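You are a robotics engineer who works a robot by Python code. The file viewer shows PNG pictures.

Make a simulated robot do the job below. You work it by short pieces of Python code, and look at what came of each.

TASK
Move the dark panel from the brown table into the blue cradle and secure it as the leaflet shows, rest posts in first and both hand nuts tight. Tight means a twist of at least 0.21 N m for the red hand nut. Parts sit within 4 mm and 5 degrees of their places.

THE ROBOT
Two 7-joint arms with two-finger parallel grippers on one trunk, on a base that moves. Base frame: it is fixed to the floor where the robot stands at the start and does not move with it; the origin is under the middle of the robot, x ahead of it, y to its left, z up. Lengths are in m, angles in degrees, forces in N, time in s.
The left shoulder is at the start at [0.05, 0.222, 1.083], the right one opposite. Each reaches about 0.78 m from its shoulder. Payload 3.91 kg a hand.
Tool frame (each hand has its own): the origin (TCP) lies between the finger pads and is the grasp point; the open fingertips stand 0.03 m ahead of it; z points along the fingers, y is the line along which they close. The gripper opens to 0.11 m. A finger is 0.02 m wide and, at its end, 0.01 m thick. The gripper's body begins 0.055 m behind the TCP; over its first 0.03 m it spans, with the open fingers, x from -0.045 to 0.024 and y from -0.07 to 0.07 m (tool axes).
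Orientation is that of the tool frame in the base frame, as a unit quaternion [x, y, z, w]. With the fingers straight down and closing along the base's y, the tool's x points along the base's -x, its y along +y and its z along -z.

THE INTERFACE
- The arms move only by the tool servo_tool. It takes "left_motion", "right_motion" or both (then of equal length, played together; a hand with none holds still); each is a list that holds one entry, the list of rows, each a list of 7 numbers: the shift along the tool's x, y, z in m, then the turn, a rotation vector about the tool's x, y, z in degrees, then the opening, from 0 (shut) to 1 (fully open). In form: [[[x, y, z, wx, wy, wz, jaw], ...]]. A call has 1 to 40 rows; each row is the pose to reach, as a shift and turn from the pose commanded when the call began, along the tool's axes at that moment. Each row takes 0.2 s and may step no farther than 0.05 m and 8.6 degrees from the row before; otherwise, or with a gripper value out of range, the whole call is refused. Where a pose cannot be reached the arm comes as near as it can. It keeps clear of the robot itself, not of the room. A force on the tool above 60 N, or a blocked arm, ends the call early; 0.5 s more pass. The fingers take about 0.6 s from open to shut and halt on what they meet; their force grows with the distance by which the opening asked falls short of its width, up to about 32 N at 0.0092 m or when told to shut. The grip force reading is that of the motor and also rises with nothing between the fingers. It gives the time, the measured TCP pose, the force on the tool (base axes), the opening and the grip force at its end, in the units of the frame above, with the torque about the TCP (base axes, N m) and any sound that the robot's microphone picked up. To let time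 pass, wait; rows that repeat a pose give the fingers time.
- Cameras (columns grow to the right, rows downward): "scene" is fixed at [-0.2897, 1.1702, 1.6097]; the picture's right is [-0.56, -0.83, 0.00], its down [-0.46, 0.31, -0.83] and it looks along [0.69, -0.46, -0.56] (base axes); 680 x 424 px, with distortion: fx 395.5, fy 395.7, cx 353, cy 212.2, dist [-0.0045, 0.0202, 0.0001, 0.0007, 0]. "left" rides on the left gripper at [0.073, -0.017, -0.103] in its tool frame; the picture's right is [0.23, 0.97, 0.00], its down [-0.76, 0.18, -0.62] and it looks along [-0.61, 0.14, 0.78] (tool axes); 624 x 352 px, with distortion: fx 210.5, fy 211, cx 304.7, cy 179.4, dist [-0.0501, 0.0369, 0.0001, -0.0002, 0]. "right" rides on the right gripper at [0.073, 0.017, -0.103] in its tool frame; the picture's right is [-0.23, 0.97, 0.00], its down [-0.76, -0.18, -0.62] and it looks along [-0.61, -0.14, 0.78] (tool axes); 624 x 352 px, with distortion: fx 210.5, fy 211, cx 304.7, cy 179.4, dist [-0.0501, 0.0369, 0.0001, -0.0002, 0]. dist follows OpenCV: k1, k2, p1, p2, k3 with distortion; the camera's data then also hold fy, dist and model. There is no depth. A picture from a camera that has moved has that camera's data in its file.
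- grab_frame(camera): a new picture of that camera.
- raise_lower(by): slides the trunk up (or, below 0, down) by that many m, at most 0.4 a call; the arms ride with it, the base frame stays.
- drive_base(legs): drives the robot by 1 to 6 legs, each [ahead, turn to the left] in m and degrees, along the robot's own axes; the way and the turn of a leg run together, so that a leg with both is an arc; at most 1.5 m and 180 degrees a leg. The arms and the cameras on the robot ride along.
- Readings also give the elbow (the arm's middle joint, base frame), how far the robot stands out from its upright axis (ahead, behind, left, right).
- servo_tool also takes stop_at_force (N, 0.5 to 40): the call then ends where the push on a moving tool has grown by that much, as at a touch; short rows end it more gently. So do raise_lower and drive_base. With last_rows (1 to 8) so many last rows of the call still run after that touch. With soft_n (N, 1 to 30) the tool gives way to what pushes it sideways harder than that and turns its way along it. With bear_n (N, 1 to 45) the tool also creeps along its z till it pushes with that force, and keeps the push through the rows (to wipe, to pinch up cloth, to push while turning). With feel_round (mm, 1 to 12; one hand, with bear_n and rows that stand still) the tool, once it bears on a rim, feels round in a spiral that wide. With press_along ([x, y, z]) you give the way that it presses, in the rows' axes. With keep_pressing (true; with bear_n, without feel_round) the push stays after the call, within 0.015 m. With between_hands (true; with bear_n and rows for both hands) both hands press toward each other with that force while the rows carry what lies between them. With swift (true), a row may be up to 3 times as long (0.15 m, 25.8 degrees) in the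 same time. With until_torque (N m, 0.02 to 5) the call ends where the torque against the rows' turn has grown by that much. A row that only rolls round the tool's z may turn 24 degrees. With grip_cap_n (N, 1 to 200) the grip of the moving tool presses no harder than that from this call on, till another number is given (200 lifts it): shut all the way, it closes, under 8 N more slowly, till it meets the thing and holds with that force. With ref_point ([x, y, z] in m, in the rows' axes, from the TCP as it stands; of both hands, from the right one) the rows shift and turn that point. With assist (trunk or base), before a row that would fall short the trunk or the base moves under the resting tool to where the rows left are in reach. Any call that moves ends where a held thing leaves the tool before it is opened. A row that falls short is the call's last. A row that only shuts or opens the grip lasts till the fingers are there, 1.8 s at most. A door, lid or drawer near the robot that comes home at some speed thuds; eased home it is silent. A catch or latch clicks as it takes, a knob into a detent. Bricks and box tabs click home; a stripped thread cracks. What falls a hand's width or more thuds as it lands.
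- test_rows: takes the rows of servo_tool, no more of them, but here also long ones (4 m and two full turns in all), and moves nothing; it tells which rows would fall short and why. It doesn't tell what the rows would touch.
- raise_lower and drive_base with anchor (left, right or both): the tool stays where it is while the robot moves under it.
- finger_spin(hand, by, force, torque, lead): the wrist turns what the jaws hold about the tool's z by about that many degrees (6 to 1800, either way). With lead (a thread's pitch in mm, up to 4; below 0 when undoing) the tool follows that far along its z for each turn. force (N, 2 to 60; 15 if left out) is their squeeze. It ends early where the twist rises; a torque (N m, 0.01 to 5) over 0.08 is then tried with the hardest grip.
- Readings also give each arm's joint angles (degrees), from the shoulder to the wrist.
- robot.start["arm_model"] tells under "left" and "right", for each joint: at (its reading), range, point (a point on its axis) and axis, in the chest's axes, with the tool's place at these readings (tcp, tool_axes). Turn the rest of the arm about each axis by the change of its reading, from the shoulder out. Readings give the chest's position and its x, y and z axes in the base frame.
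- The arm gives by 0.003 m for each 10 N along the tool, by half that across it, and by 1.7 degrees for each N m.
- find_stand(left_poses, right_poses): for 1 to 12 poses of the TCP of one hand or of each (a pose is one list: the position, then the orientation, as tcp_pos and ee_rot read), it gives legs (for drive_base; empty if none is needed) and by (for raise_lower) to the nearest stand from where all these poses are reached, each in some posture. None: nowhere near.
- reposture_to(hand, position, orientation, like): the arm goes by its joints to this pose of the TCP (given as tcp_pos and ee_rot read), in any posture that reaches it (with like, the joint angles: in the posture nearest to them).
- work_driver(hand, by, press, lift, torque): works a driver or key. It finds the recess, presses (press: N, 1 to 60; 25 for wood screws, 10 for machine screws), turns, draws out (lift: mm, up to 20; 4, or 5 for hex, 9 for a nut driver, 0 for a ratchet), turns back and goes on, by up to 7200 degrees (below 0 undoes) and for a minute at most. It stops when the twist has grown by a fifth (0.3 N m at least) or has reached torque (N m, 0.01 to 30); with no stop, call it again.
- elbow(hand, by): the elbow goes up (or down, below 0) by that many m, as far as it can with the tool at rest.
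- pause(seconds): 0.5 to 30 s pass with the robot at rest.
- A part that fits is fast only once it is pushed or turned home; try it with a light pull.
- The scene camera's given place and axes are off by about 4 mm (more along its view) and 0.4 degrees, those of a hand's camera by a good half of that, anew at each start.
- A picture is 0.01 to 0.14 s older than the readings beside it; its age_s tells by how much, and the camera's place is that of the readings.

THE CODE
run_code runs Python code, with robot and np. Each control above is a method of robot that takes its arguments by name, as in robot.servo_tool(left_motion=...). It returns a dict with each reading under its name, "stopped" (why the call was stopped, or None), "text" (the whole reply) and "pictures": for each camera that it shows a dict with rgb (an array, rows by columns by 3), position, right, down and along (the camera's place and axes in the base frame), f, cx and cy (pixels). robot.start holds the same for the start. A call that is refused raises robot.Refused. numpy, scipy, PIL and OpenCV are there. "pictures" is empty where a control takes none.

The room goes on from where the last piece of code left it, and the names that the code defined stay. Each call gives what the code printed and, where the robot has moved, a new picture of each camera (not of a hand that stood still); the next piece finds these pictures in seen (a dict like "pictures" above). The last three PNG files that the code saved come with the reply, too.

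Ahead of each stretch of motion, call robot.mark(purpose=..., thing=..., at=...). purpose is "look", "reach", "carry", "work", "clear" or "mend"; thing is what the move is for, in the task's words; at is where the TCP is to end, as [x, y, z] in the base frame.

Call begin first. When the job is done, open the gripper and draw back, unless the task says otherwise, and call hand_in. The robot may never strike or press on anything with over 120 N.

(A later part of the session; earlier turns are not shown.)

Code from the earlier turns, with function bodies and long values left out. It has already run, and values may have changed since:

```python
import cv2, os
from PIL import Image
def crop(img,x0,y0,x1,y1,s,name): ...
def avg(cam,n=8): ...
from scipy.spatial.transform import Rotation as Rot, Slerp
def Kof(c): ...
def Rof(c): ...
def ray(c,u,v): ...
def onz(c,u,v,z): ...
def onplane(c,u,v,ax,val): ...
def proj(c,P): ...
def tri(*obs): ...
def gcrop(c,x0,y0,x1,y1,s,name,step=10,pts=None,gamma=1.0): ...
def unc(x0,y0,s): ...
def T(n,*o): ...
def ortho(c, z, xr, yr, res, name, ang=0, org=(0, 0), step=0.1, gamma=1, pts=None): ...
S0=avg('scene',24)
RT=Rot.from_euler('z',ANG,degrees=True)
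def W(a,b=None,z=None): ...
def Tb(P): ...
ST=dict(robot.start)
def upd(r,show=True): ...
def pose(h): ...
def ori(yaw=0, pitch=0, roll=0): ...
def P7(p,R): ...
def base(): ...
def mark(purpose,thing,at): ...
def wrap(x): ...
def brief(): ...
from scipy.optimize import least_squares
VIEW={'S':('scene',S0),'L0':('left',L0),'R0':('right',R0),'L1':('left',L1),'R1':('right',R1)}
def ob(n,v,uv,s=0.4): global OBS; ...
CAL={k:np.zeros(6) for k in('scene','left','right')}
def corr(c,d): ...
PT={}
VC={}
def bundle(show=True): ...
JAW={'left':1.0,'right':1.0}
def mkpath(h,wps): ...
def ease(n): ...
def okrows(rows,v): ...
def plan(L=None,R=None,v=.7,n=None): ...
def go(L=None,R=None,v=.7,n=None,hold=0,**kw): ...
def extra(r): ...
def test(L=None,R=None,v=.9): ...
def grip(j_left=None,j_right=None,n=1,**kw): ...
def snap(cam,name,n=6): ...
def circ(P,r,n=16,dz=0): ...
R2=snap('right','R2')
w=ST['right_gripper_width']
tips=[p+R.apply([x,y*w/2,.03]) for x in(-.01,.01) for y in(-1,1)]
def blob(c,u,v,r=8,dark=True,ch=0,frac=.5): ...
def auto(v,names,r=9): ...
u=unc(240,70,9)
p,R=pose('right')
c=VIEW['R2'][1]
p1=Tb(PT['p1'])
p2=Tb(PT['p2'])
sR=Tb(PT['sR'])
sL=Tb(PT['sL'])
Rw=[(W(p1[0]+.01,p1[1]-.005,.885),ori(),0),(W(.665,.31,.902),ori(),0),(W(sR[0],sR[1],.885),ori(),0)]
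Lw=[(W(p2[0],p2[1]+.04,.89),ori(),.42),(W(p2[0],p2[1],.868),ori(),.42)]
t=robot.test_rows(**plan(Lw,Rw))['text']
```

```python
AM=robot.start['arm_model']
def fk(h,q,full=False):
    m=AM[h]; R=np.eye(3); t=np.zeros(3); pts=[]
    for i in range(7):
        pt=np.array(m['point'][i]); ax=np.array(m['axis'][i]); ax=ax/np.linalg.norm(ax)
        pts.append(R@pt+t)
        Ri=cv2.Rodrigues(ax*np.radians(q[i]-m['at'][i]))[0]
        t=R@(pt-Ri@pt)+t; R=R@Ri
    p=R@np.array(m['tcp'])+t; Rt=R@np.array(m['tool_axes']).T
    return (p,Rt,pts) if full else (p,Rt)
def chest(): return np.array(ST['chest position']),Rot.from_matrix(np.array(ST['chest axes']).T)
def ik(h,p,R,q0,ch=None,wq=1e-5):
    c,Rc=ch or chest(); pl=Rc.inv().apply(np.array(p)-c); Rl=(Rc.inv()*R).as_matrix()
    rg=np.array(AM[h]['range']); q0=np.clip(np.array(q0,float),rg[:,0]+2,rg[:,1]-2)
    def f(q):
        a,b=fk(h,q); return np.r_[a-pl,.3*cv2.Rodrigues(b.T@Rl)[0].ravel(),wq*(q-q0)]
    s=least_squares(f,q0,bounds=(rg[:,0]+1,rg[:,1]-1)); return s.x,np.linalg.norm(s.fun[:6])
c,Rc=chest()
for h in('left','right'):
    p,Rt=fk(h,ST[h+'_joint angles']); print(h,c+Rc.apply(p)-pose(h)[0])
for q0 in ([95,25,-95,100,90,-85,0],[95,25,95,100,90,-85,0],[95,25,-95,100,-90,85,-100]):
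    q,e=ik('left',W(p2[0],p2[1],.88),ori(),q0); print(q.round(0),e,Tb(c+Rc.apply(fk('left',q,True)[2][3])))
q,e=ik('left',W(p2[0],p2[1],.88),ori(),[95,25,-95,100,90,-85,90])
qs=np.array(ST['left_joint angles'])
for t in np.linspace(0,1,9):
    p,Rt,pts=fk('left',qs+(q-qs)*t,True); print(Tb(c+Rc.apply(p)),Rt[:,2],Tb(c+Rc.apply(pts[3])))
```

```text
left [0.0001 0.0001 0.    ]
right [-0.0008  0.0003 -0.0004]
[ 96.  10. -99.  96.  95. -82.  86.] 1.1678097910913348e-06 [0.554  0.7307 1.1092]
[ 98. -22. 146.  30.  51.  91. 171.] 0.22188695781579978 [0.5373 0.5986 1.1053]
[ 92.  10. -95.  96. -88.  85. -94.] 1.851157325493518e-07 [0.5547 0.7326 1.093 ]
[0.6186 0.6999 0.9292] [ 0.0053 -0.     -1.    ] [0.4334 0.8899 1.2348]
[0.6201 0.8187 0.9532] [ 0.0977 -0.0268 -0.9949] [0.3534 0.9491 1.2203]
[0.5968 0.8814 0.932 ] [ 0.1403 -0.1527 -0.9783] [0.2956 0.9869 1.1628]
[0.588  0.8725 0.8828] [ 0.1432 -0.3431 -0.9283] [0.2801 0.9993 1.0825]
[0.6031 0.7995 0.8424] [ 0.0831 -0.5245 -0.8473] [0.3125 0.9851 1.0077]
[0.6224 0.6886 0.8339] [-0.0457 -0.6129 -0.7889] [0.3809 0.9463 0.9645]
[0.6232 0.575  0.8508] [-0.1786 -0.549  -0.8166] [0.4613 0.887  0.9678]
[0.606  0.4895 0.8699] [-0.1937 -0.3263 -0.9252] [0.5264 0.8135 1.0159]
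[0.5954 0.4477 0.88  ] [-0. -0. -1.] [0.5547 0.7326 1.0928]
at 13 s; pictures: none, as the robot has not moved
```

```python
mark('carry','rest post',W(sR[0],sR[1],.85))
r=go(R=Rw,v=.6)
R3=snap('right','R3')
p,R=pose('right')
top=p+R.apply([0,0,.0147]); bot=p+R.apply([0,0,.0497])
gcrop(R3,255,85,360,180,10,'a.png',pts=proj(R3,np.vstack([circ(PT['sR'],.0105),circ(top,.01),circ(bot,.01)])))
```

```text
>> right joints allow a turn about the tool's z of: [310.0, -30.0]
left T [0.6185 0.6999 0.9292] yaw,pitch,roll [ 0.1  0.2 -0. ] F [ 0.1 -0.5  0.3] M [0.02 0.03 0.  ] w 0.0461 g 0.0 q [-45.1, 138.1, 39.2, 111.9, 115.6, -64.4, 49.9]
right T [0.7026 0.2389 0.887 ] yaw,pitch,roll [-0.1  0.2 -0.2] F [-0.  -0.2  2.3] M [-0.01  0.01 -0.01] w 0.0182 g 32.1 q [90.3, 45.2, -91.8, 88.7, -90.0, 88.5, -136.9]
base [ 0.2066  0.4799 -0.4176] odo [0.111, 0.5085, 10.4] chest z 1.0835 clock 16.2 stopped None out [0.545, 0.293, 0.486, 0.483]
at 16 s; pictures: scene, right, a.png
```

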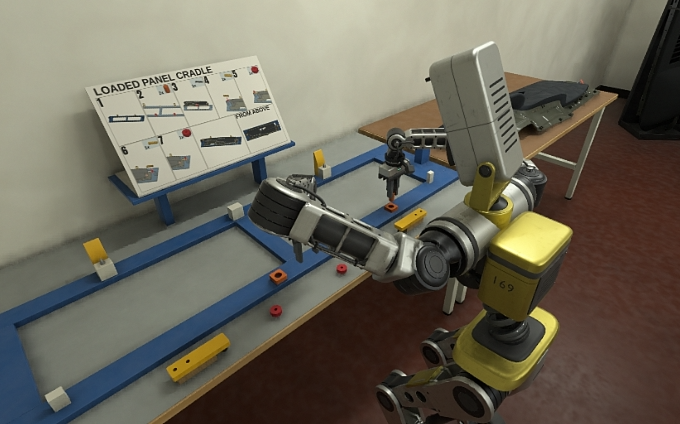

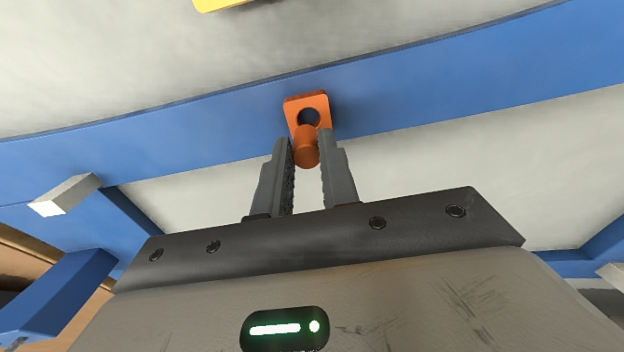

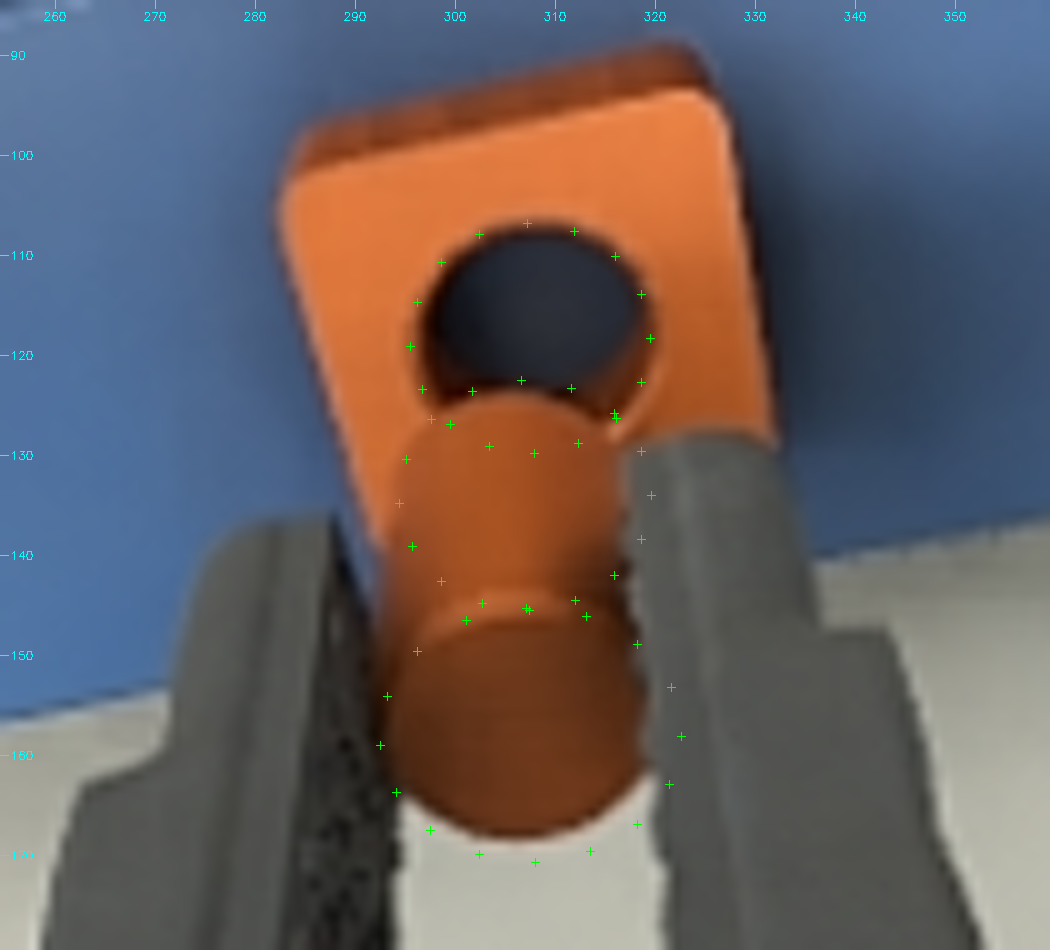

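```python
def mount(h):
    s=1 if h=='right' else -1; e=np.array([.9738,s*.2275,0]); e/=np.linalg.norm(e)
    al=-e*.6233+np.array([0,0,.782]); al/=np.linalg.norm(al); ri=np.array([-e[1],e[0],0]); dn=np.cross(al,ri)
    return e*.075+np.array([0,0,-.103]),np.array([ri,dn,al]).T
def tcp_from(c,h):
    t,Rm=mount(h); R=Rot.from_matrix(Rof(c)@Rm.T); return np.array(c['position'])-R.apply(t),R
def refresh(h,c=None):
    c=c or robot.grab_frame(camera=h)['pictures'][h]
    p,R=tcp_from(c,h); ST[h+'_tcp_pos']=list(p); ST[h+'_ee_rot']=list(R.as_quat()); return p,R
for v,h,s in(('R0','right',robot.start),('L0','left',robot.start)):
    p,R=tcp_from(VIEW[v][1],h); print(p-s[h+'_tcp_pos'],np.degrees((R.inv()*Rot.from_quat(s[h+'_ee_rot'])).as_rotvec()))
print(Tb(tcp_from(VIEW['R3'][1],'right')[0]))
for i in range(3): print(Tb(refresh('right')[0]))
brief()
def snap(cam,name,n=6):
    c=avg(cam,n); VIEW[name]=(cam,c); VC[name]=corr(c,CAL[cam])
    if cam!='scene': refresh(cam,c)
    return VC[name]
u=unc(255,85,10); p,R=pose('right')
print('socket',Tb(onz(R3,*u(536,340),sR[2])),'post top',Tb(onz(R3,*u(515,716),p[2]-.0147)),'post bottom',Tb(onz(R3,*u(513,500),p[2]-.0497)))
```

```text
[-0.0004 -0.0007  0.0018] [ 0.0113 -0.0362 -0.1176]
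[ 0.0013 -0.0014 -0.0009] [-0.1673  0.0222 -0.0784]
[0.7026 0.2385 0.8857]
[0.7026 0.2385 0.8857]
[0.7026 0.2385 0.8857]
[0.7026 0.2385 0.8857]
left T [0.6185 0.6999 0.9292] yaw,pitch,roll [ 0.1  0.2 -0. ] F [ 0.1 -0.5  0.3] M [0.02 0.03 0.  ] w 0.0461 g 0.0 q [-45.1, 138.1, 39.2, 111.9, 115.6, -64.4, 49.9]
right T [0.7026 0.2385 0.8857] yaw,pitch,roll [-0.1  0.2 -0.2] F [-0.  -0.2  2.3] M [-0.01  0.01 -0.01] w 0.0182 g 32.1 q [90.3, 45.2, -91.8, 88.7, -90.0, 88.5, -136.9]
base [ 0.2066  0.4799 -0.4176] odo [0.111, 0.5085, 10.4] chest z 1.0835 clock 16.2 stopped None out [0.545, 0.293, 0.486, 0.483]
socket [0.6997 0.2405 0.8138] post top [0.7014 0.2381 0.871 ] post bottom [0.7033 0.2376 0.836 ]
at 16 s; pictures: none, as the robot has not moved
```

```python
def relrows(h,ds,jaw=None):
    p,R=pose(h); out=[]
    for d in ds:
        w=np.degrees((R.inv()*RT*Rot.from_rotvec(d[3:6],degrees=True)*RT.inv()*R).as_rotvec()) if len(d)>3 else [0,0,0]
        out.append(list(map(float,np.r_[R.inv().apply(W(d[:3])),w,JAW[h] if jaw is None else jaw])))
    return [out]
def shift(L=None,R=None,jaw=None,**kw):
    rows={h+'_motion':relrows(h,d,jaw) for h,d in(('left',L),('right',R)) if d is not None}
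    r=upd(robot.servo_tool(**rows,**kw),False)
    for k in rows: JAW[k.split('_')[0]]=rows[k][0][-1][6]
    extra(r); brief(); return r
mark('carry','rest post',W(sR[0],sR[1],.85))
r=shift(R=[[-.0026,.0026,-.012],[-.0026,.0026,-.022],[-.0026,.0026,-.027],[-.0026,.0026,-.032],[-.0026,.0026,-.035],[-.0026,.0026,-.038],[-.0026,.0026,-.041]],stop_at_force=7)
```

```text
>> right joints allow a turn about the tool's z of: [310.0, -30.0]
>> stopped in row 7 (right hand): the force on the tool changed by as much as was asked; the commanded pose now lies on the row's line, as far along as the tool got
left T [0.6183 0.6999 0.9291] yaw,pitch,roll [ 0.1  0.2 -0. ] F [0.2 0.5 0.1] M [-0.02  0.01  0.  ] w 0.0461 g 0.1 q [-45.1, 138.0, 39.2, 111.9, 115.6, -64.5, 49.9]
right T [0.6982 0.2425 0.8512] yaw,pitch,roll [-0.1  0.4 -0.5] F [ 0.9 -1.2  1.3] M [-0.01  0.    0.  ] w 0.0182 g 32.4 q [87.8, 45.1, -94.7, 89.4, -92.0, 83.7, -135.7]
base [ 0.2065  0.4799 -0.4166] odo [0.111, 0.5085, 10.4] chest z 1.0828 clock 18.8 stopped stopped in row 7 (right hand): the force on the tool changed by as much as was asked; the commanded pose now lies on the row's line, as far along as the tool got out [0.541, 0.293, 0.486, 0.484]
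at 19 s; pictures: scene, right
```

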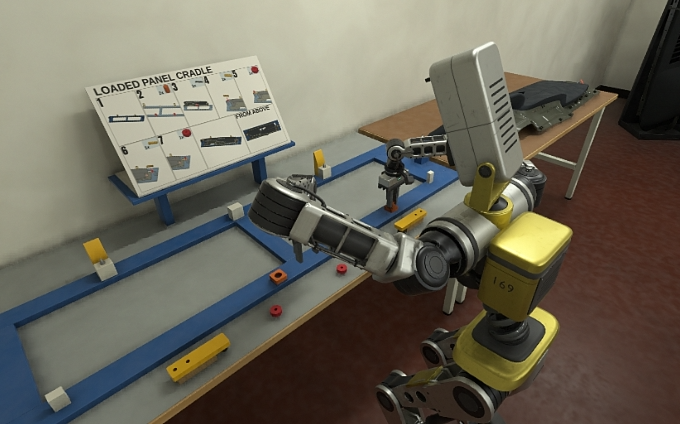

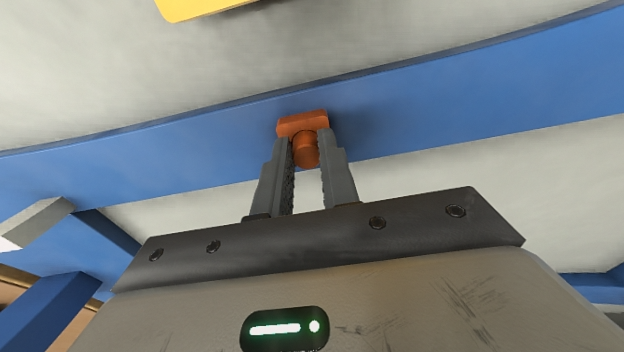

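```python
pr=Tb(pose('right')[0])
mark('clear','rest post',W(.70,.16,1.08))
r=grip(j_right=.4)
Rw=[(W(pr[0],pr[1],.90),ori(),.5),(W(.70,.16,1.08),ori(0,42),1)]
test(R=Rw)
r=go(R=Rw)
R4=snap('right','R4')
q,e=ik('left',W(p2[0],p2[1],.92),ori(),[95,25,-95,100,90,-85,90]);print(q,e)
mark('reach','rest post',W(p2[0],p2[1],.83))
try:
    r=upd(robot.reposture_to(hand='left',position=list(map(float,W(p2[0],p2[1],.92))),orientation=list(map(float,ori().as_quat())),like=list(map(float,q))),False); extra(r); brief()
except robot.Refused as ex: print(ex)
```

```text
>> right joints allow a turn about the tool's z of: [310.0, -30.0]
left T [0.6185 0.6999 0.9292] yaw,pitch,roll [ 0.1  0.2 -0. ] F [ 0.4 -1.1  0.8] M [-0.01  0.04  0.01] w 0.0461 g 0.1 q [-45.0, 138.0, 39.2, 111.9, 115.6, -64.5, 49.9]
right T [0.6978 0.2436 0.8514] yaw,pitch,roll [ 0.4  0.1 -0.2] F [-0.2  0.9 -0.1] M [ 0.03 -0.02  0.02] w 0.0446 g 0.0 q [87.7, 45.1, -94.6, 89.4, -91.8, 83.7, -136.3]
base [ 0.2065  0.4799 -0.4176] odo [0.111, 0.5085, 10.4] chest z 1.0829 clock 19.5 stopped None out [0.54, 0.293, 0.486, 0.484]
every row is in reach
>> right joints allow a turn about the tool's z of: [310.0, -30.0]
left T [0.6185 0.7    0.9291] yaw,pitch,roll [ 0.1  0.2 -0. ] F [-0.1 -0.6 -0.3] M [-0.01  0.02 -0.01] w 0.0461 g 0.1 q [-45.0, 138.0, 39.2, 111.9, 115.6, -64.5, 49.9]
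right T [0.6998 0.1598 1.0795] yaw,pitch,roll [-0.1 42.1  0.1] F [-0.5  0.5 -0.6] M [-0.02 -0.03  0.03] w 0.1079 g 0.0 q [104.5, 70.1, -79.6, 112.4, -104.4, 79.0, -137.4]
base [ 0.2066  0.4799 -0.4176] odo [0.111, 0.5085, 10.4] chest z 1.0829 clock 22.0 stopped None out [0.523, 0.293, 0.486, 0.56]
[ 94.5918  10.3555 -90.01    95.6488  94.5769 -90.3658  85.7215] 1.6593552777416658e-07
it found no way there; nothing moved
at 22 s; pictures: scene, right
```

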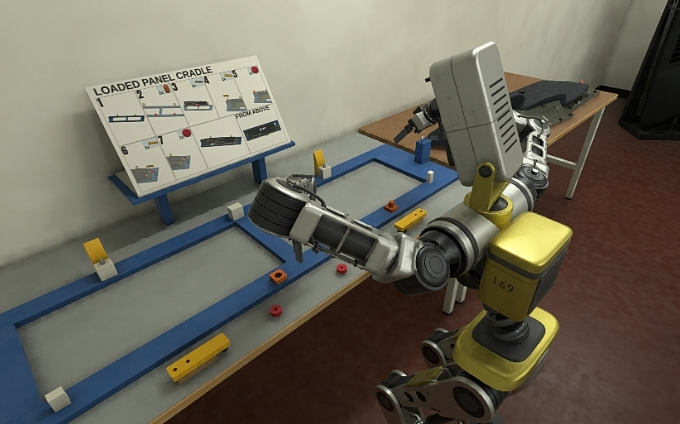

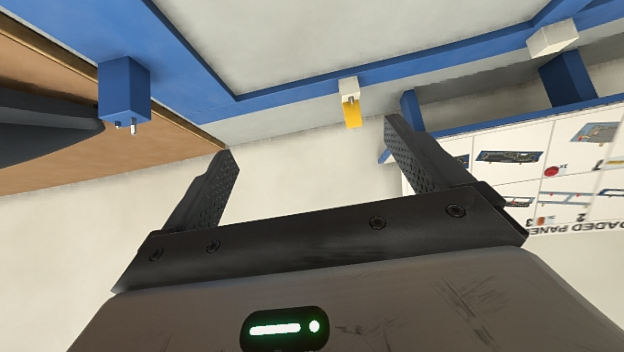

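```python
c,Rc=chest(); qs=np.array(ST['left_joint angles']); ps=pose('left')[0]
def jp(h,q):
    c,Rc=chest(); qs=np.array(ST[h+'_joint angles'])
    P=np.array([c+Rc.apply(fk(h,qs+(q-qs)*t)[0]) for t in np.linspace(0,1,25)])
    d=P[-1]-P[0]; t=np.clip((P-P[0])@d/(d@d+1e-9),0,1)
    return np.linalg.norm(P-P[0]-t[:,None]*d,axis=1).max(), min(P[0,2],P[-1,2])-P[:,2].min()
for b in(.448,.55):
  for z in(.88,.92,.98):
    for j3 in(-90,-70,-50):
        q,e=ik('left',W(p2[0],b,z),ori(),[95-(j3+90)*-.8,20,j3,100,90,-85-(j3+90),90])
        print(b,z,q.round(0),round(e,4),np.round(jp('left',q),3))
```

```text
0.448 0.88 [ 91.  10. -93.  96.  91. -87.  86.] 0.0 [0.189 0.049]
0.448 0.88 [ 83.  10. -85.  96.  84. -95.  85.] 0.0 [0.197 0.062]
0.448 0.88 [ 82.  10. -83.  96.  82. -96.  85.] 0.0 [0.198 0.064]
0.448 0.92 [ 95.  10. -90.  96.  95. -90.  86.] 0.0 [0.185 0.062]
0.448 0.92 [ 86.  10. -81.  96.  87. -99.  86.] 0.0 [0.192 0.076]
0.448 0.92 [  84.    9.  -79.   96.   85. -101.   86.] 0.0 [0.193 0.079]
0.448 0.98 [100.  10. -85.  93. 100. -96.  85.] 0.0 [0.183 0.036]
0.448 0.98 [  93.    9.  -77.   93.   94. -103.   86.] 0.0 [0.187 0.046]
0.448 0.98 [  89.    8.  -72.   93.   90. -108.   86.] 0.0 [0.191 0.054]
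0.55 0.88 [ 91.  30. -93. 110.  89. -87.  80.] 0.0 [0.185 0.031]
0.55 0.88 [ 80.  29. -81. 110.  83. -97.  80.] 0.0 [0.191 0.041]
0.55 0.88 [ 80.  29. -81. 110.  83. -96.  80.] 0.0 [0.191 0.041]
0.55 0.92 [ 97.  30. -93. 110.  96. -88.  80.] 0.0 [0.178 0.041]
0.55 0.92 [  85.   29.  -79.  110.   88. -100.   80.] 0.0 [0.185 0.052]
0.55 0.92 [  83.   29.  -77.  110.   87. -102.   80.] 0.0 [0.186 0.054]
0.55 0.98 [108.  29. -94. 107. 106. -90.  78.] 0.0 [0.174 0.011]
0.55 0.98 [  91.   28.  -75.  107.   96. -105.   81.] 0.0 [0.181 0.023]
0.55 0.98 [  89.   27.  -72.  107.   95. -107.   81.] 0.0 [0.182 0.025]
at 22 s; pictures: none, as the robot has not moved
```

```python
def repost(h,p,R,q):
    r=upd(robot.reposture_to(hand=h,position=list(map(float,p)),orientation=list(map(float,R.as_quat())),like=list(map(float,q))),False); extra(r); brief(); return r
q,e=ik('left',W(p2[0],p2[1],.97),ori(),[106,10,-92,95,105,-88,86]);print(q,e,jp('left',q))
mark('reach','rest post',W(p2[0],p2[1],.83))
r=repost('left',W(p2[0],p2[1],.97),ori(),q)
r=go(L=[(W(p2[0],p2[1],.865),ori(),.42)],v=.6)
L3=snap('left','L3')
gcrop(L3,240,70,380,180,9,'a.png',pts=proj(L3,np.vstack([circ(PT['p2'],.01),circ(PT['p2'],.01,dz=-.035)])))
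```

```text
[105.4671  10.048  -92.9705  93.9117 105.1782 -88.7741  83.7175] 1.6105811019648856e-08 (np.float64(0.17906364195666644), np.float64(0.03314611268908618))
Traceback (most recent call last):
  File "code21", line 6, in <module>
    r=repost('left',W(p2[0],p2[1],.97),ori(),q)
  File "code21", line 3, in repost
    r=upd(robot.reposture_to(hand=h,position=list(map(float,p)),orientation=list(map(float,R.as_quat())),like=list(map(float,q))),False); extra(r); brief(); return r
          ~~~~~~~~~~~~~~~~~~^^^^^^^^^^^^^^^^^^^^^^^^^^^^^^^^^^^^^^^^^^^^^^^^^^^^^^^^^^^^^^^^^^^^^^^^^^^^^^^^^^^^^^^^^^^^^^^^^^^^^
Refused: it found no way there; nothing moved
at 22 s; pictures: scene
```

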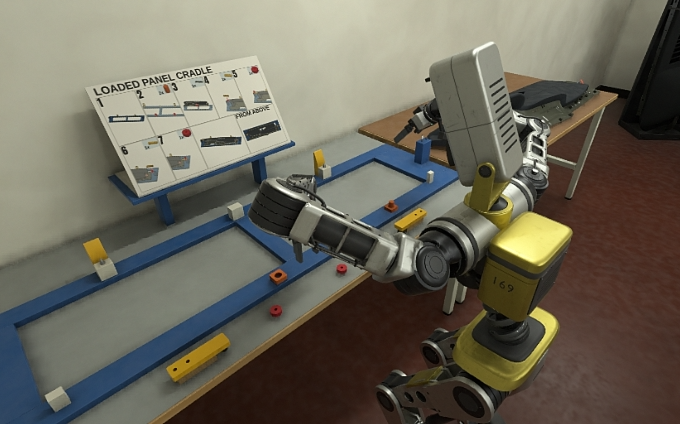

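```python
for a,b,z in[(.6,.52,.98),(.6,.58,.98),(.6,.64,.98),(.61,.70,.98),(.62,.76,.98),(.62,.76,1.03)]:
    q,e=ik('left',W(a,b,z),ori(),[106,40,-92,105,105,-88,86]);print(b,q.round(0),e,jp('left',q))
    try:
        r=repost('left',W(a,b,z),ori(),q); break
    except robot.Refused as ex: print(ex)
```

```text
0.52 [104.  23. -90. 103. 104. -93.  80.] 1.6346014669747778e-07 (np.float64(0.17708362044870088), np.float64(0.018938289414284215))
it found no way there; nothing moved
0.58 [108.  35. -94. 109. 106. -91.  74.] 1.278173387095991e-07 (np.float64(0.17698027511000902), np.float64(0.008969223059974718))
left T [0.5993 0.581  0.9805] yaw,pitch,roll [ 0.1 -0.1  0. ] F [-0.1  0.3  0. ] M [-0.   -0.01  0.  ] w 0.0461 g 0.1 q [105.7, 34.8, -91.7, 109.1, 104.6, -92.6, 75.0]
right T [0.6997 0.1599 1.079 ] yaw,pitch,roll [-0.1 41.9  0.1] F [ 0.1 -0.3 -0.7] M [-0.01 -0.01  0.03] w 0.1079 g 0.1 q [106.4, 70.2, -81.9, 112.4, -103.9, 78.3, -137.2]
base [ 0.2065  0.4799 -0.4176] odo [0.111, 0.5085, 10.4] chest z 1.0829 clock 27.4 stopped None out [0.523, 0.293, 0.433, 0.56]
at 27 s; pictures: scene, left
```

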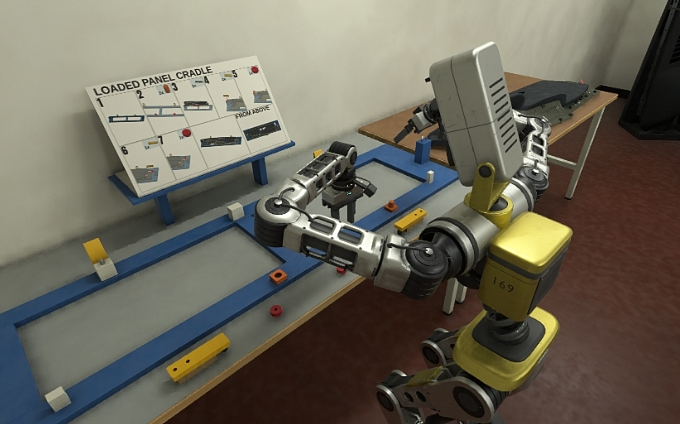

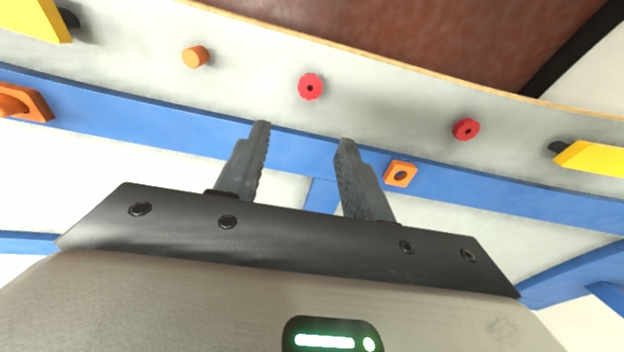

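```python
L3=snap('left','L3')
auto('L3',['nR','nL','sL'])
gcrop(L3,170,35,230,80,12,'a.png',pts=proj(L3,np.vstack([circ(PT['p2'],.01)])))
Lw=[(W(p2[0],p2[1],.87),ori(),.42),(W(p2[0],p2[1],.829),ori(),.42)]
t=robot.test_rows(**plan(Lw))['text'];print(t)
if 'every row' in t:
    mark('reach','rest post',W(p2[0],p2[1],.83))
    r=go(L=Lw,v=.55)
    L4=snap('left','L4')
    gcrop(L4,240,90,380,190,9,'b.png',pts=proj(L4,np.vstack([circ(PT['p2'],.01),circ(PT['p2'],.01,dz=-.035)])))
```

```text
L3 nR [308.9  88.4] [ 0.66 -0.92] 26.4375
L3 nL [467.6 132.1] [ 0.14 -1.27] 17.4375
L3 sL [399.4 176.2] [ 0.3  -1.25] 78.6875
every row is in reach
>> left joints allow a turn about the tool's z of: [250.0, -80.0]
left T [0.5941 0.4484 0.8302] yaw,pitch,roll [ 0.1 -0.2  0. ] F [ 0.4  0.6 -0.1] M [-0.01  0.    0.  ] w 0.0461 g 0.1 q [90.0, 9.3, -102.0, 94.7, 89.2, -78.0, 86.0]
right T [0.6998 0.1599 1.0791] yaw,pitch,roll [-0.1 41.9  0.1] F [ 0.4 -0.3 -0.3] M [-0.02 -0.03  0.02] w 0.1079 g 0.1 q [106.4, 70.2, -81.9, 112.4, -104.0, 78.3, -137.1]
base [ 0.2066  0.4799 -0.4176] odo [0.111, 0.5085, 10.4] chest z 1.0834 clock 30.2 stopped None out [0.523, 0.293, 0.306, 0.56]
at 30 s; pictures: scene, left, a.png, b.png
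```

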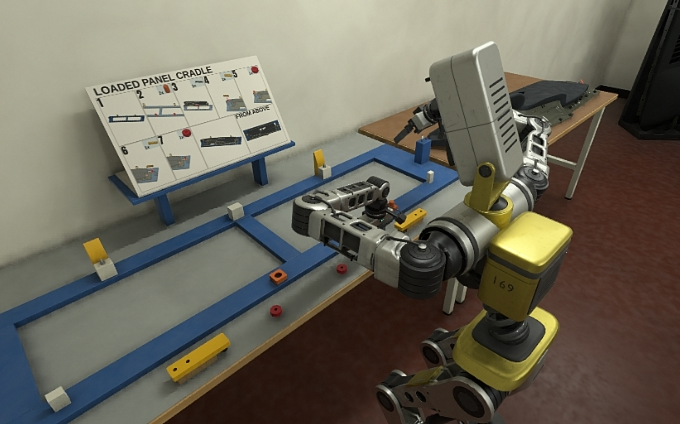

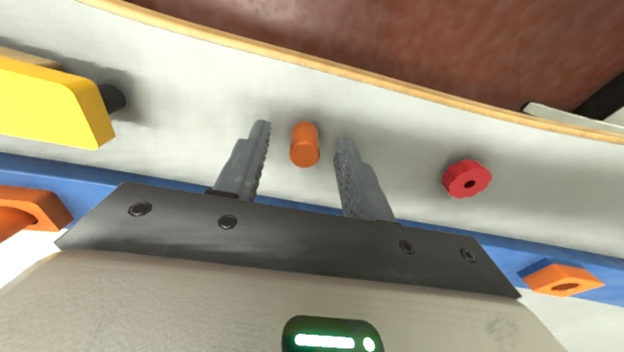

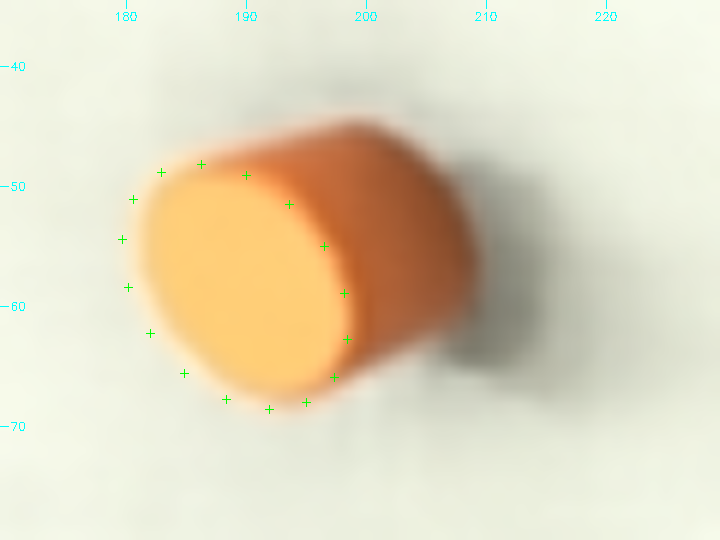

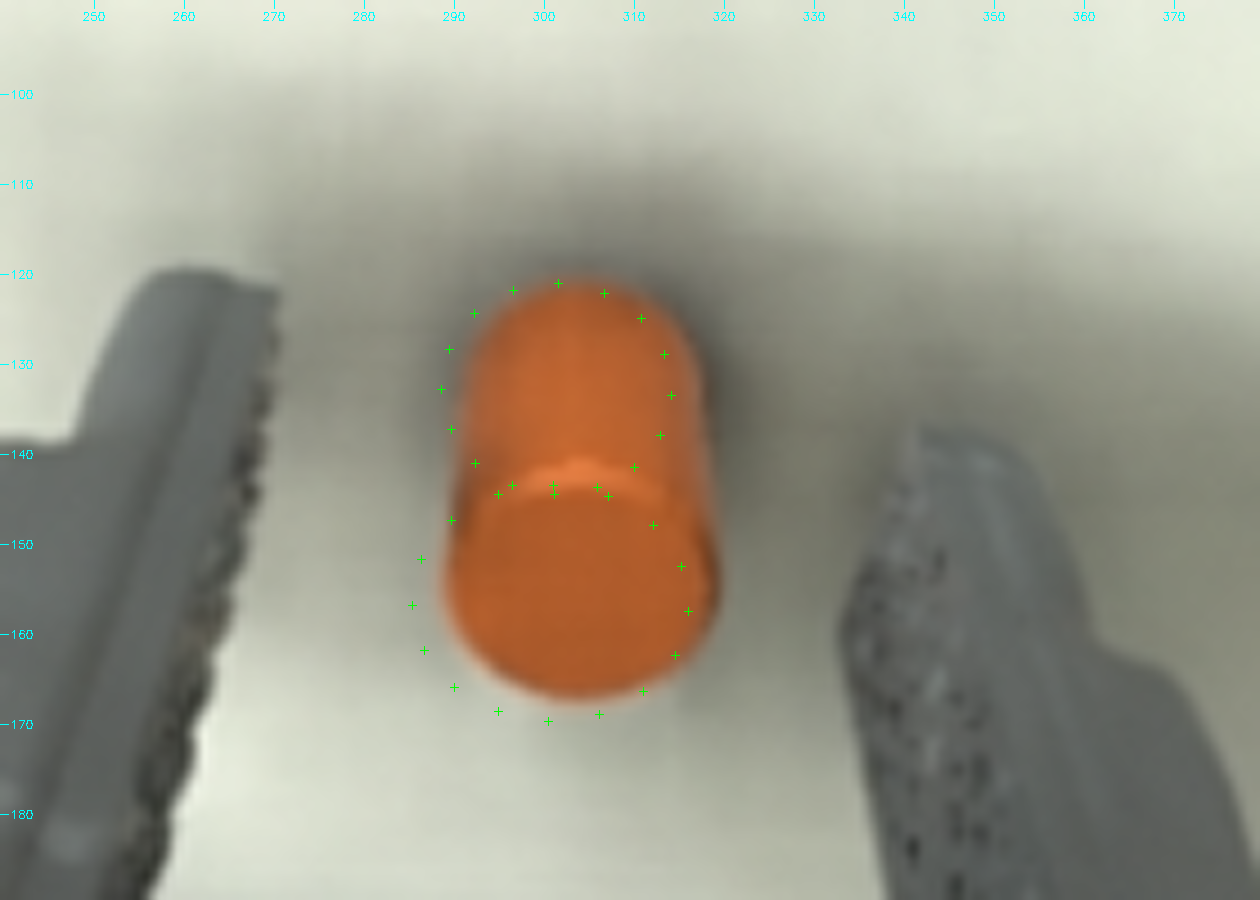

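```python
ob('p2','L3',unc(170,35,12)(246,285)); ob('p2','L4',unc(240,90,9)(581,590)); auto('L4',['nR'])
r=grip(j_left=0)
zg=(ST['left_tcp_pos'][2]+.829)/2
mark('carry','rest post',W(sL[0],sL[1],.858))
Lw=[(W(p2[0]+.005,p2[1]+.015,.875),ori(),0),(W(.65,.62,.91),ori(),0),(W(sL[0],sL[1],.892),ori(),0)]
r=go(L=Lw,v=.6)
L5=snap('left','L5')
p,R=pose('left')
top=p+R.apply([0,0,.014]); bot=p+R.apply([0,0,.049])
gcrop(L5,255,85,360,180,10,'a.png',pts=proj(L5,np.vstack([circ(PT['sL'],.0105),circ(top,.01),circ(bot,.01)])))
```

```text
L4 nR [463.7 184.6] [ 5.3  -0.82] 56.25
>> left joints allow a turn about the tool's z of: [250.0, -80.0]
left T [0.5943 0.4488 0.8303] yaw,pitch,roll [-0.5  0.1  0.1] F [-1.  -0.3 -0.2] M [-0.02  0.    0.03] w 0.0182 g 32.1 q [90.1, 9.3, -102.2, 95.0, 88.9, -78.0, 85.8]
right T [0.6998 0.16   1.0791] yaw,pitch,roll [-0.1 41.9  0.1] F [-0.4  0.4  1.1] M [-0.01  0.   -0.01] w 0.1079 g 0.1 q [106.4, 70.2, -81.9, 112.4, -104.0, 78.3, -137.1]
base [ 0.2065  0.48   -0.4176] odo [0.111, 0.5085, 10.4] chest z 1.0834 clock 30.8 stopped None out [0.523, 0.293, 0.306, 0.56]
>> left joints allow a turn about the tool's z of: [210.0, -130.0]
left T [0.6878 0.7532 0.8927] yaw,pitch,roll [ 0.1 -0.   0. ] F [-0.2  0.2  0. ] M [-0.04  0.01  0.  ] w 0.0182 g 31.8 q [96.9, 52.6, -100.1, 93.1, 93.8, -85.3, 40.5]
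right T [0.6998 0.1599 1.0791] yaw,pitch,roll [-0.1 41.9  0.1] F [ 0.3  0.9 -0.5] M [0.03 0.   0.01] w 0.1079 g 0.0 q [106.4, 70.2, -81.9, 112.4, -104.0, 78.3, -137.2]
base [ 0.2066  0.4798 -0.4176] odo [0.111, 0.5085, 10.4] chest z 1.0832 clock 34.5 stopped None out [0.526, 0.293, 0.513, 0.56]
at 34 s; pictures: scene, left, a.png
```

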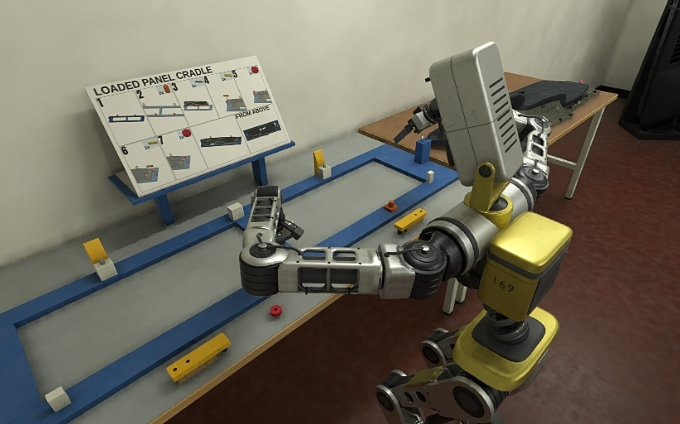

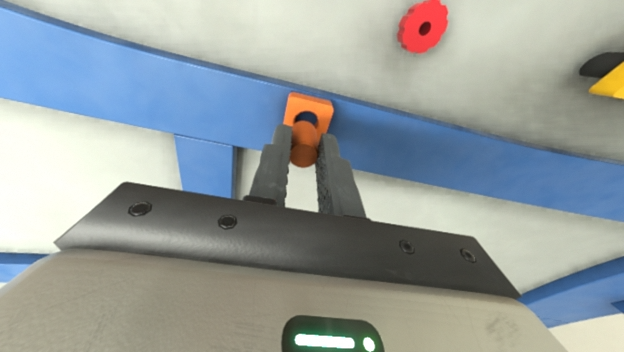

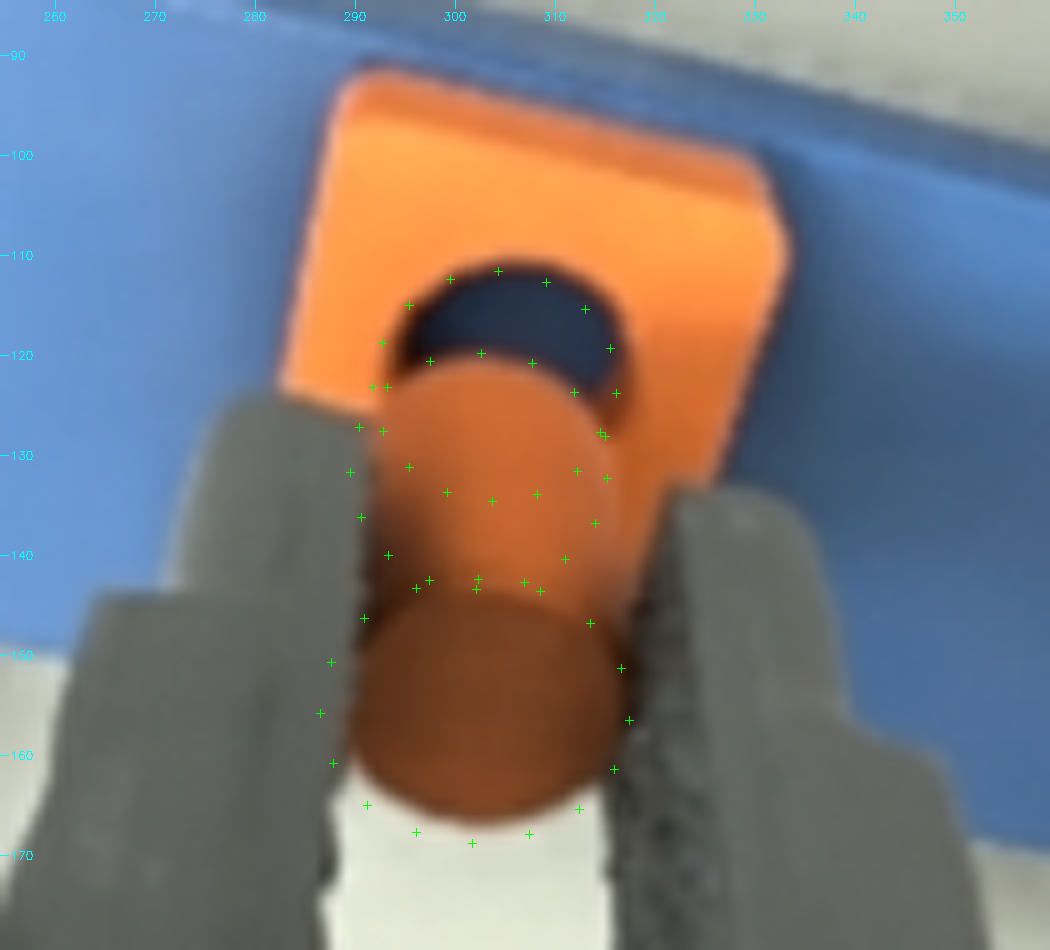

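```python
u=unc(255,85,10); p,R=pose('left')
so=Tb(onz(L5,*u(510,374),sL[2])); t1=Tb(onz(L5,*u(485,700),p[2]-.0145)); t2=Tb(onz(L5,*u(484,468),p[2]-.0492))
d=so-(t1*.4+t2*.6); print(so,t1,t2,d)
ob('sL','L5',u(510,374)); auto('L5',['nL'],14); ob('sR','R3',u(536,340))
r=shift(L=[[d[0],d[1],z] for z in(-.012,-.022,-.027,-.032,-.035,-.038,-.041,-.044,-.047)],stop_at_force=7)
```

```text
[0.6871 0.7562 0.8212] [0.686  0.7538 0.8766] [0.6864 0.7538 0.8419] [ 0.0008  0.0024 -0.0346]
L5 nL [422.5  30.5] [ 1.88 -2.45] 113.421875
>> left joints allow a turn about the tool's z of: [210.0, -130.0]
>> stopped in row 7 (left hand): the force on the tool changed by as much as was asked; the commanded pose now lies on the row's line, as far along as the tool got
left T [0.6887 0.7565 0.8571] yaw,pitch,roll [0.1 0.  0.1] F [0.5 0.3 1.5] M [-0.02 -0.03  0.  ] w 0.0182 g 32.4 q [92.8, 52.4, -100.7, 92.3, 91.2, -81.5, 40.1]
right T [0.6996 0.1598 1.079 ] yaw,pitch,roll [-0.1 41.9  0.1] F [ 0.  -0.3  0.6] M [-0.01 -0.03  0.  ] w 0.1079 g 0.1 q [106.4, 70.2, -81.9, 112.4, -104.0, 78.3, -137.2]
base [ 0.2065  0.4798 -0.4233] odo [0.1111, 0.5085, 10.4] chest z 1.0831 clock 36.9 stopped stopped in row 7 (left hand): the force on the tool changed by as much as was asked; the commanded pose now lies on the row's line, as far along as the tool got out [0.527, 0.293, 0.513, 0.56]
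at 37 s; pictures: scene, left
```

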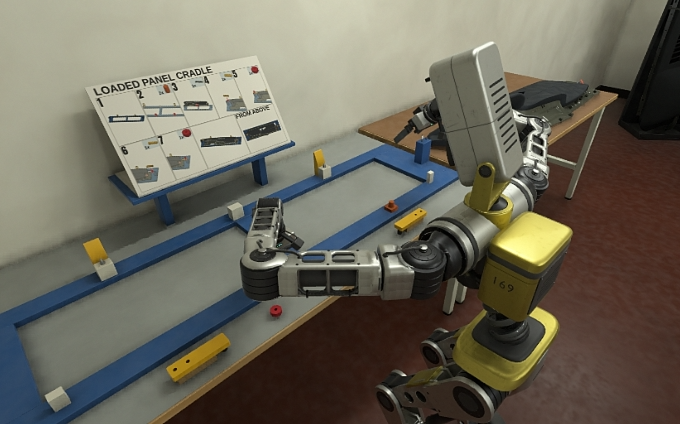

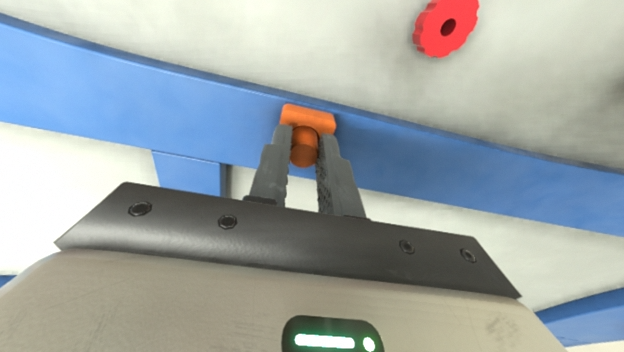

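```python
pl=Tb(pose('left')[0])
mark('clear','rest post',W(.78,.78,1.10))
r=grip(j_left=.4)
Lw=[(W(pl[0],pl[1],.905),ori(),.5),(W(.78,.78,1.10),ori(0,54),1)]
test(Lw)
r=go(L=Lw)
L6=snap('left','L6',12); S2=avg('scene',12)
Image.fromarray(cv2.resize(L6['rgb'][::-1,::-1][120:,20:620],None,fx=3,fy=3,interpolation=cv2.INTER_CUBIC)).save('a.png')
gcrop(S2,480,60,630,150,10,'b.png',gamma=.6)
```

```text
>> left joints allow a turn about the tool's z of: [210.0, -130.0]
left T [0.689  0.7569 0.8555] yaw,pitch,roll [0.1 0.  0.1] F [0.1 0.4 0. ] M [ 0.02 -0.01  0.04] w 0.0434 g 0.1 q [92.7, 52.4, -100.7, 92.3, 91.1, -81.3, 40.1]
right T [0.6998 0.1599 1.0792] yaw,pitch,roll [-0.1 41.9  0.1] F [-0.9  0.2 -0.8] M [ 0.03 -0.02  0.01] w 0.1079 g 0.1 q [106.4, 70.2, -81.9, 112.4, -104.0, 78.3, -137.2]
base [ 0.2065  0.4799 -0.4176] odo [0.111, 0.5085, 10.4] chest z 1.0832 clock 37.5 stopped None out [0.527, 0.293, 0.513, 0.56]
every row is in reach
>> left joints allow a turn about the tool's z of: [220.0, -130.0]
left T [0.779  0.784  1.1019] yaw,pitch,roll [ 0.3 53.9 -0.2] F [-0.5 -0.4 -0.7] M [0.   0.02 0.02] w 0.1077 g 0.0 q [109.4, 62.2, -89.7, 102.2, 66.0, -65.1, 46.1]
right T [0.6997 0.1598 1.0791] yaw,pitch,roll [-0.1 41.9  0.1] F [-0.1  0.3 -0.2] M [0.03 0.04 0.04] w 0.1079 g 0.1 q [106.4, 70.2, -81.9, 112.4, -103.9, 78.3, -137.2]
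base [ 0.2065  0.4798 -0.4176] odo [0.111, 0.5085, 10.4] chest z 1.083 clock 40.2 stopped None out [0.601, 0.293, 0.538, 0.56]
at 40 s; pictures: scene, left, a.png, b.png
```

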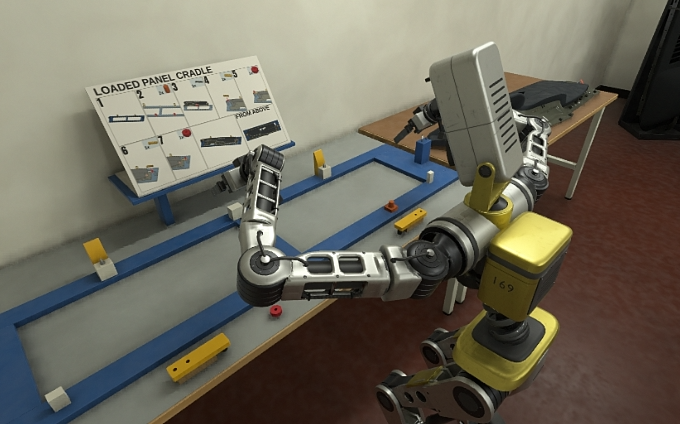

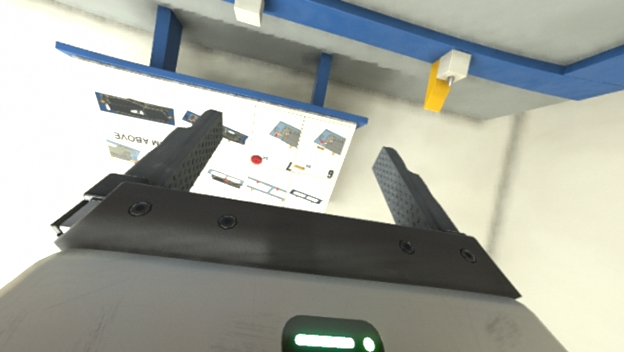

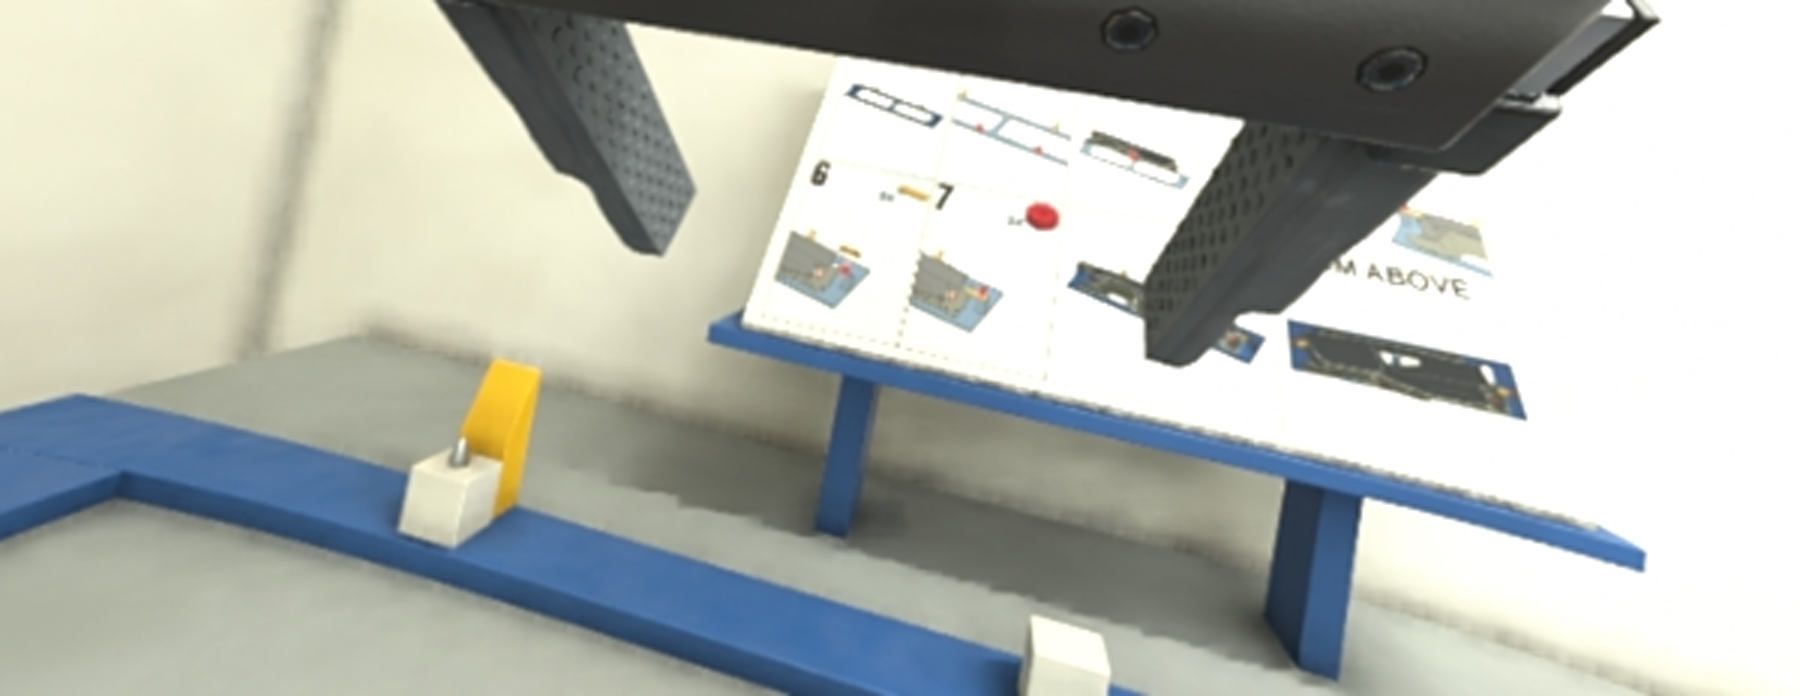

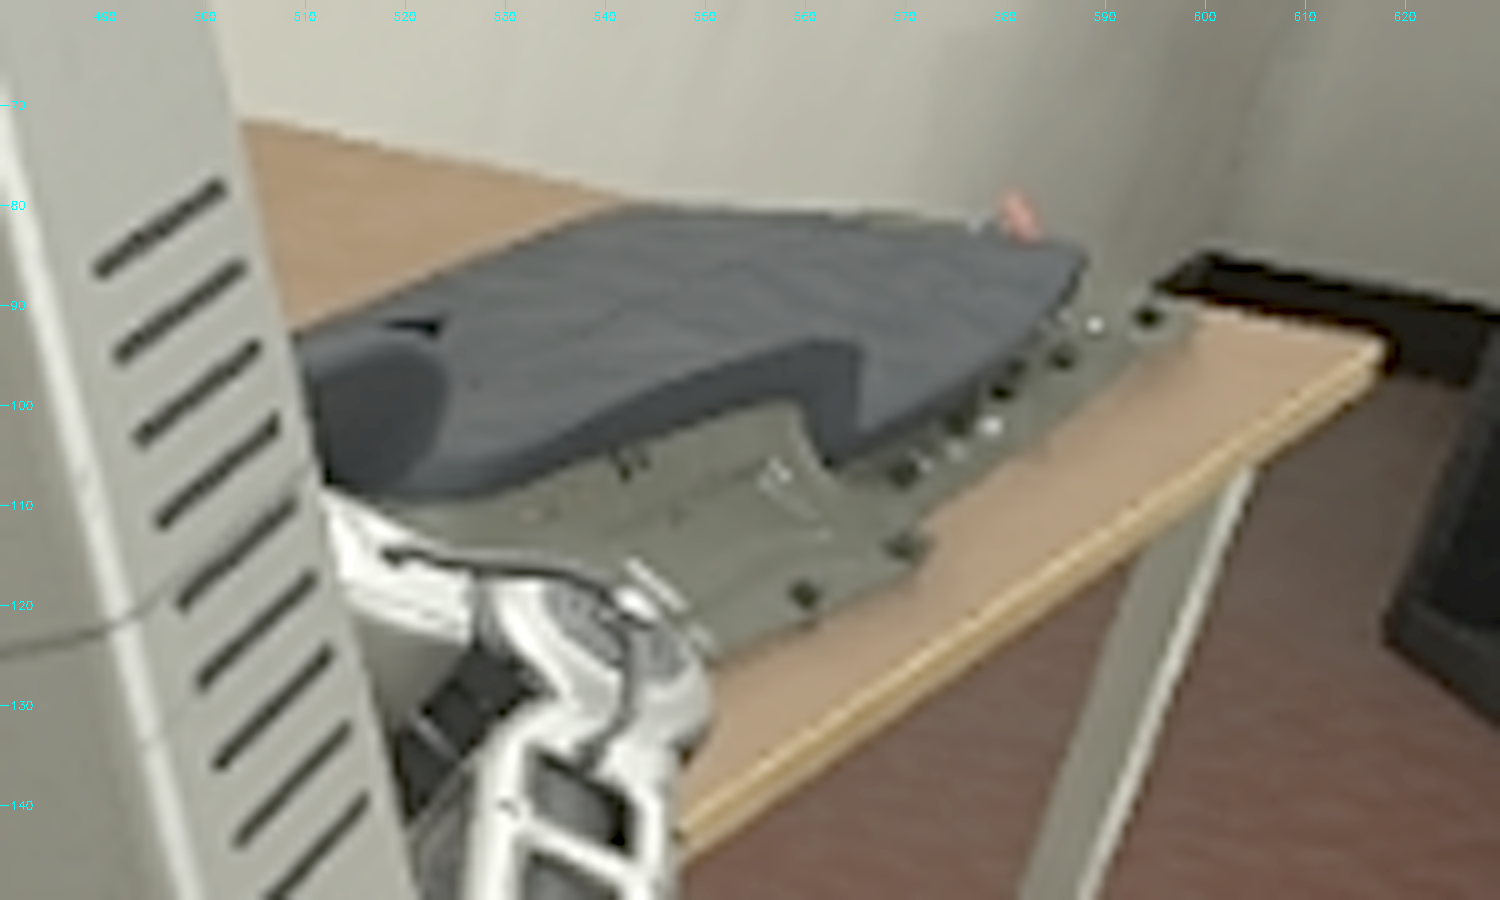

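```python
def rect(c,src,W_,H_,pad=60):
    M=cv2.getPerspectiveTransform(np.float32(src),np.float32([[pad,pad],[W_+pad,pad],[W_+pad,H_+pad],[pad,H_+pad]]))
    return cv2.warpPerspective(c['rgb'],M,(W_+2*pad,H_+2*pad),flags=cv2.INTER_LANCZOS4)
f=lambda X,Y:(623-(20+(X+.5)/3-.5),351-(120+(Y+.5)/3-.5))
im=rect(L6,[f(1287,318),f(1509,361),f(1529,422),f(1288,366)],1400,370)
im2=cv2.resize(L6['rgb'][::-1,::-1][185:240,270:365],None,fx=16,fy=16,interpolation=cv2.INTER_LANCZOS4)
Image.fromarray(np.vstack([im,im2])).save('a.png')
def tiles(items,name,half=20,s=12,cols=3,gamma=1):
    ims=[]
    for c,u,v in items:
        gcrop(c,u-half,v-half,u+half,v+half,s,'/tmp/t.bmp',step=5,gamma=gamma); a=np.array(Image.open('/tmp/t.bmp')); b=np.zeros((2*half*s,2*half*s,3),np.uint8); b[:a.shape[0],:a.shape[1]]=a; ims.append(b)
    while len(ims)%cols: ims.append(ims[0]*0)
    Image.fromarray(np.vstack([np.hstack(ims[i:i+cols]) for i in range(0,len(ims),cols)])).save(name)
    def back(X,Y):
        w=2*half*s; i=int(Y//w)*cols+int(X//w); c,u,v=items[i]; return unc(max(0,u-half),max(0,v-half),s)(X%w,Y%w)
    return back
bk=tiles([(L6,450,75),(R4,349,98),(R4,125,120),(S0,102,264),(S0,322,165),(S0,423,145)],'b.png')
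```

```text
at 40 s; pictures: a.png, b.png
```

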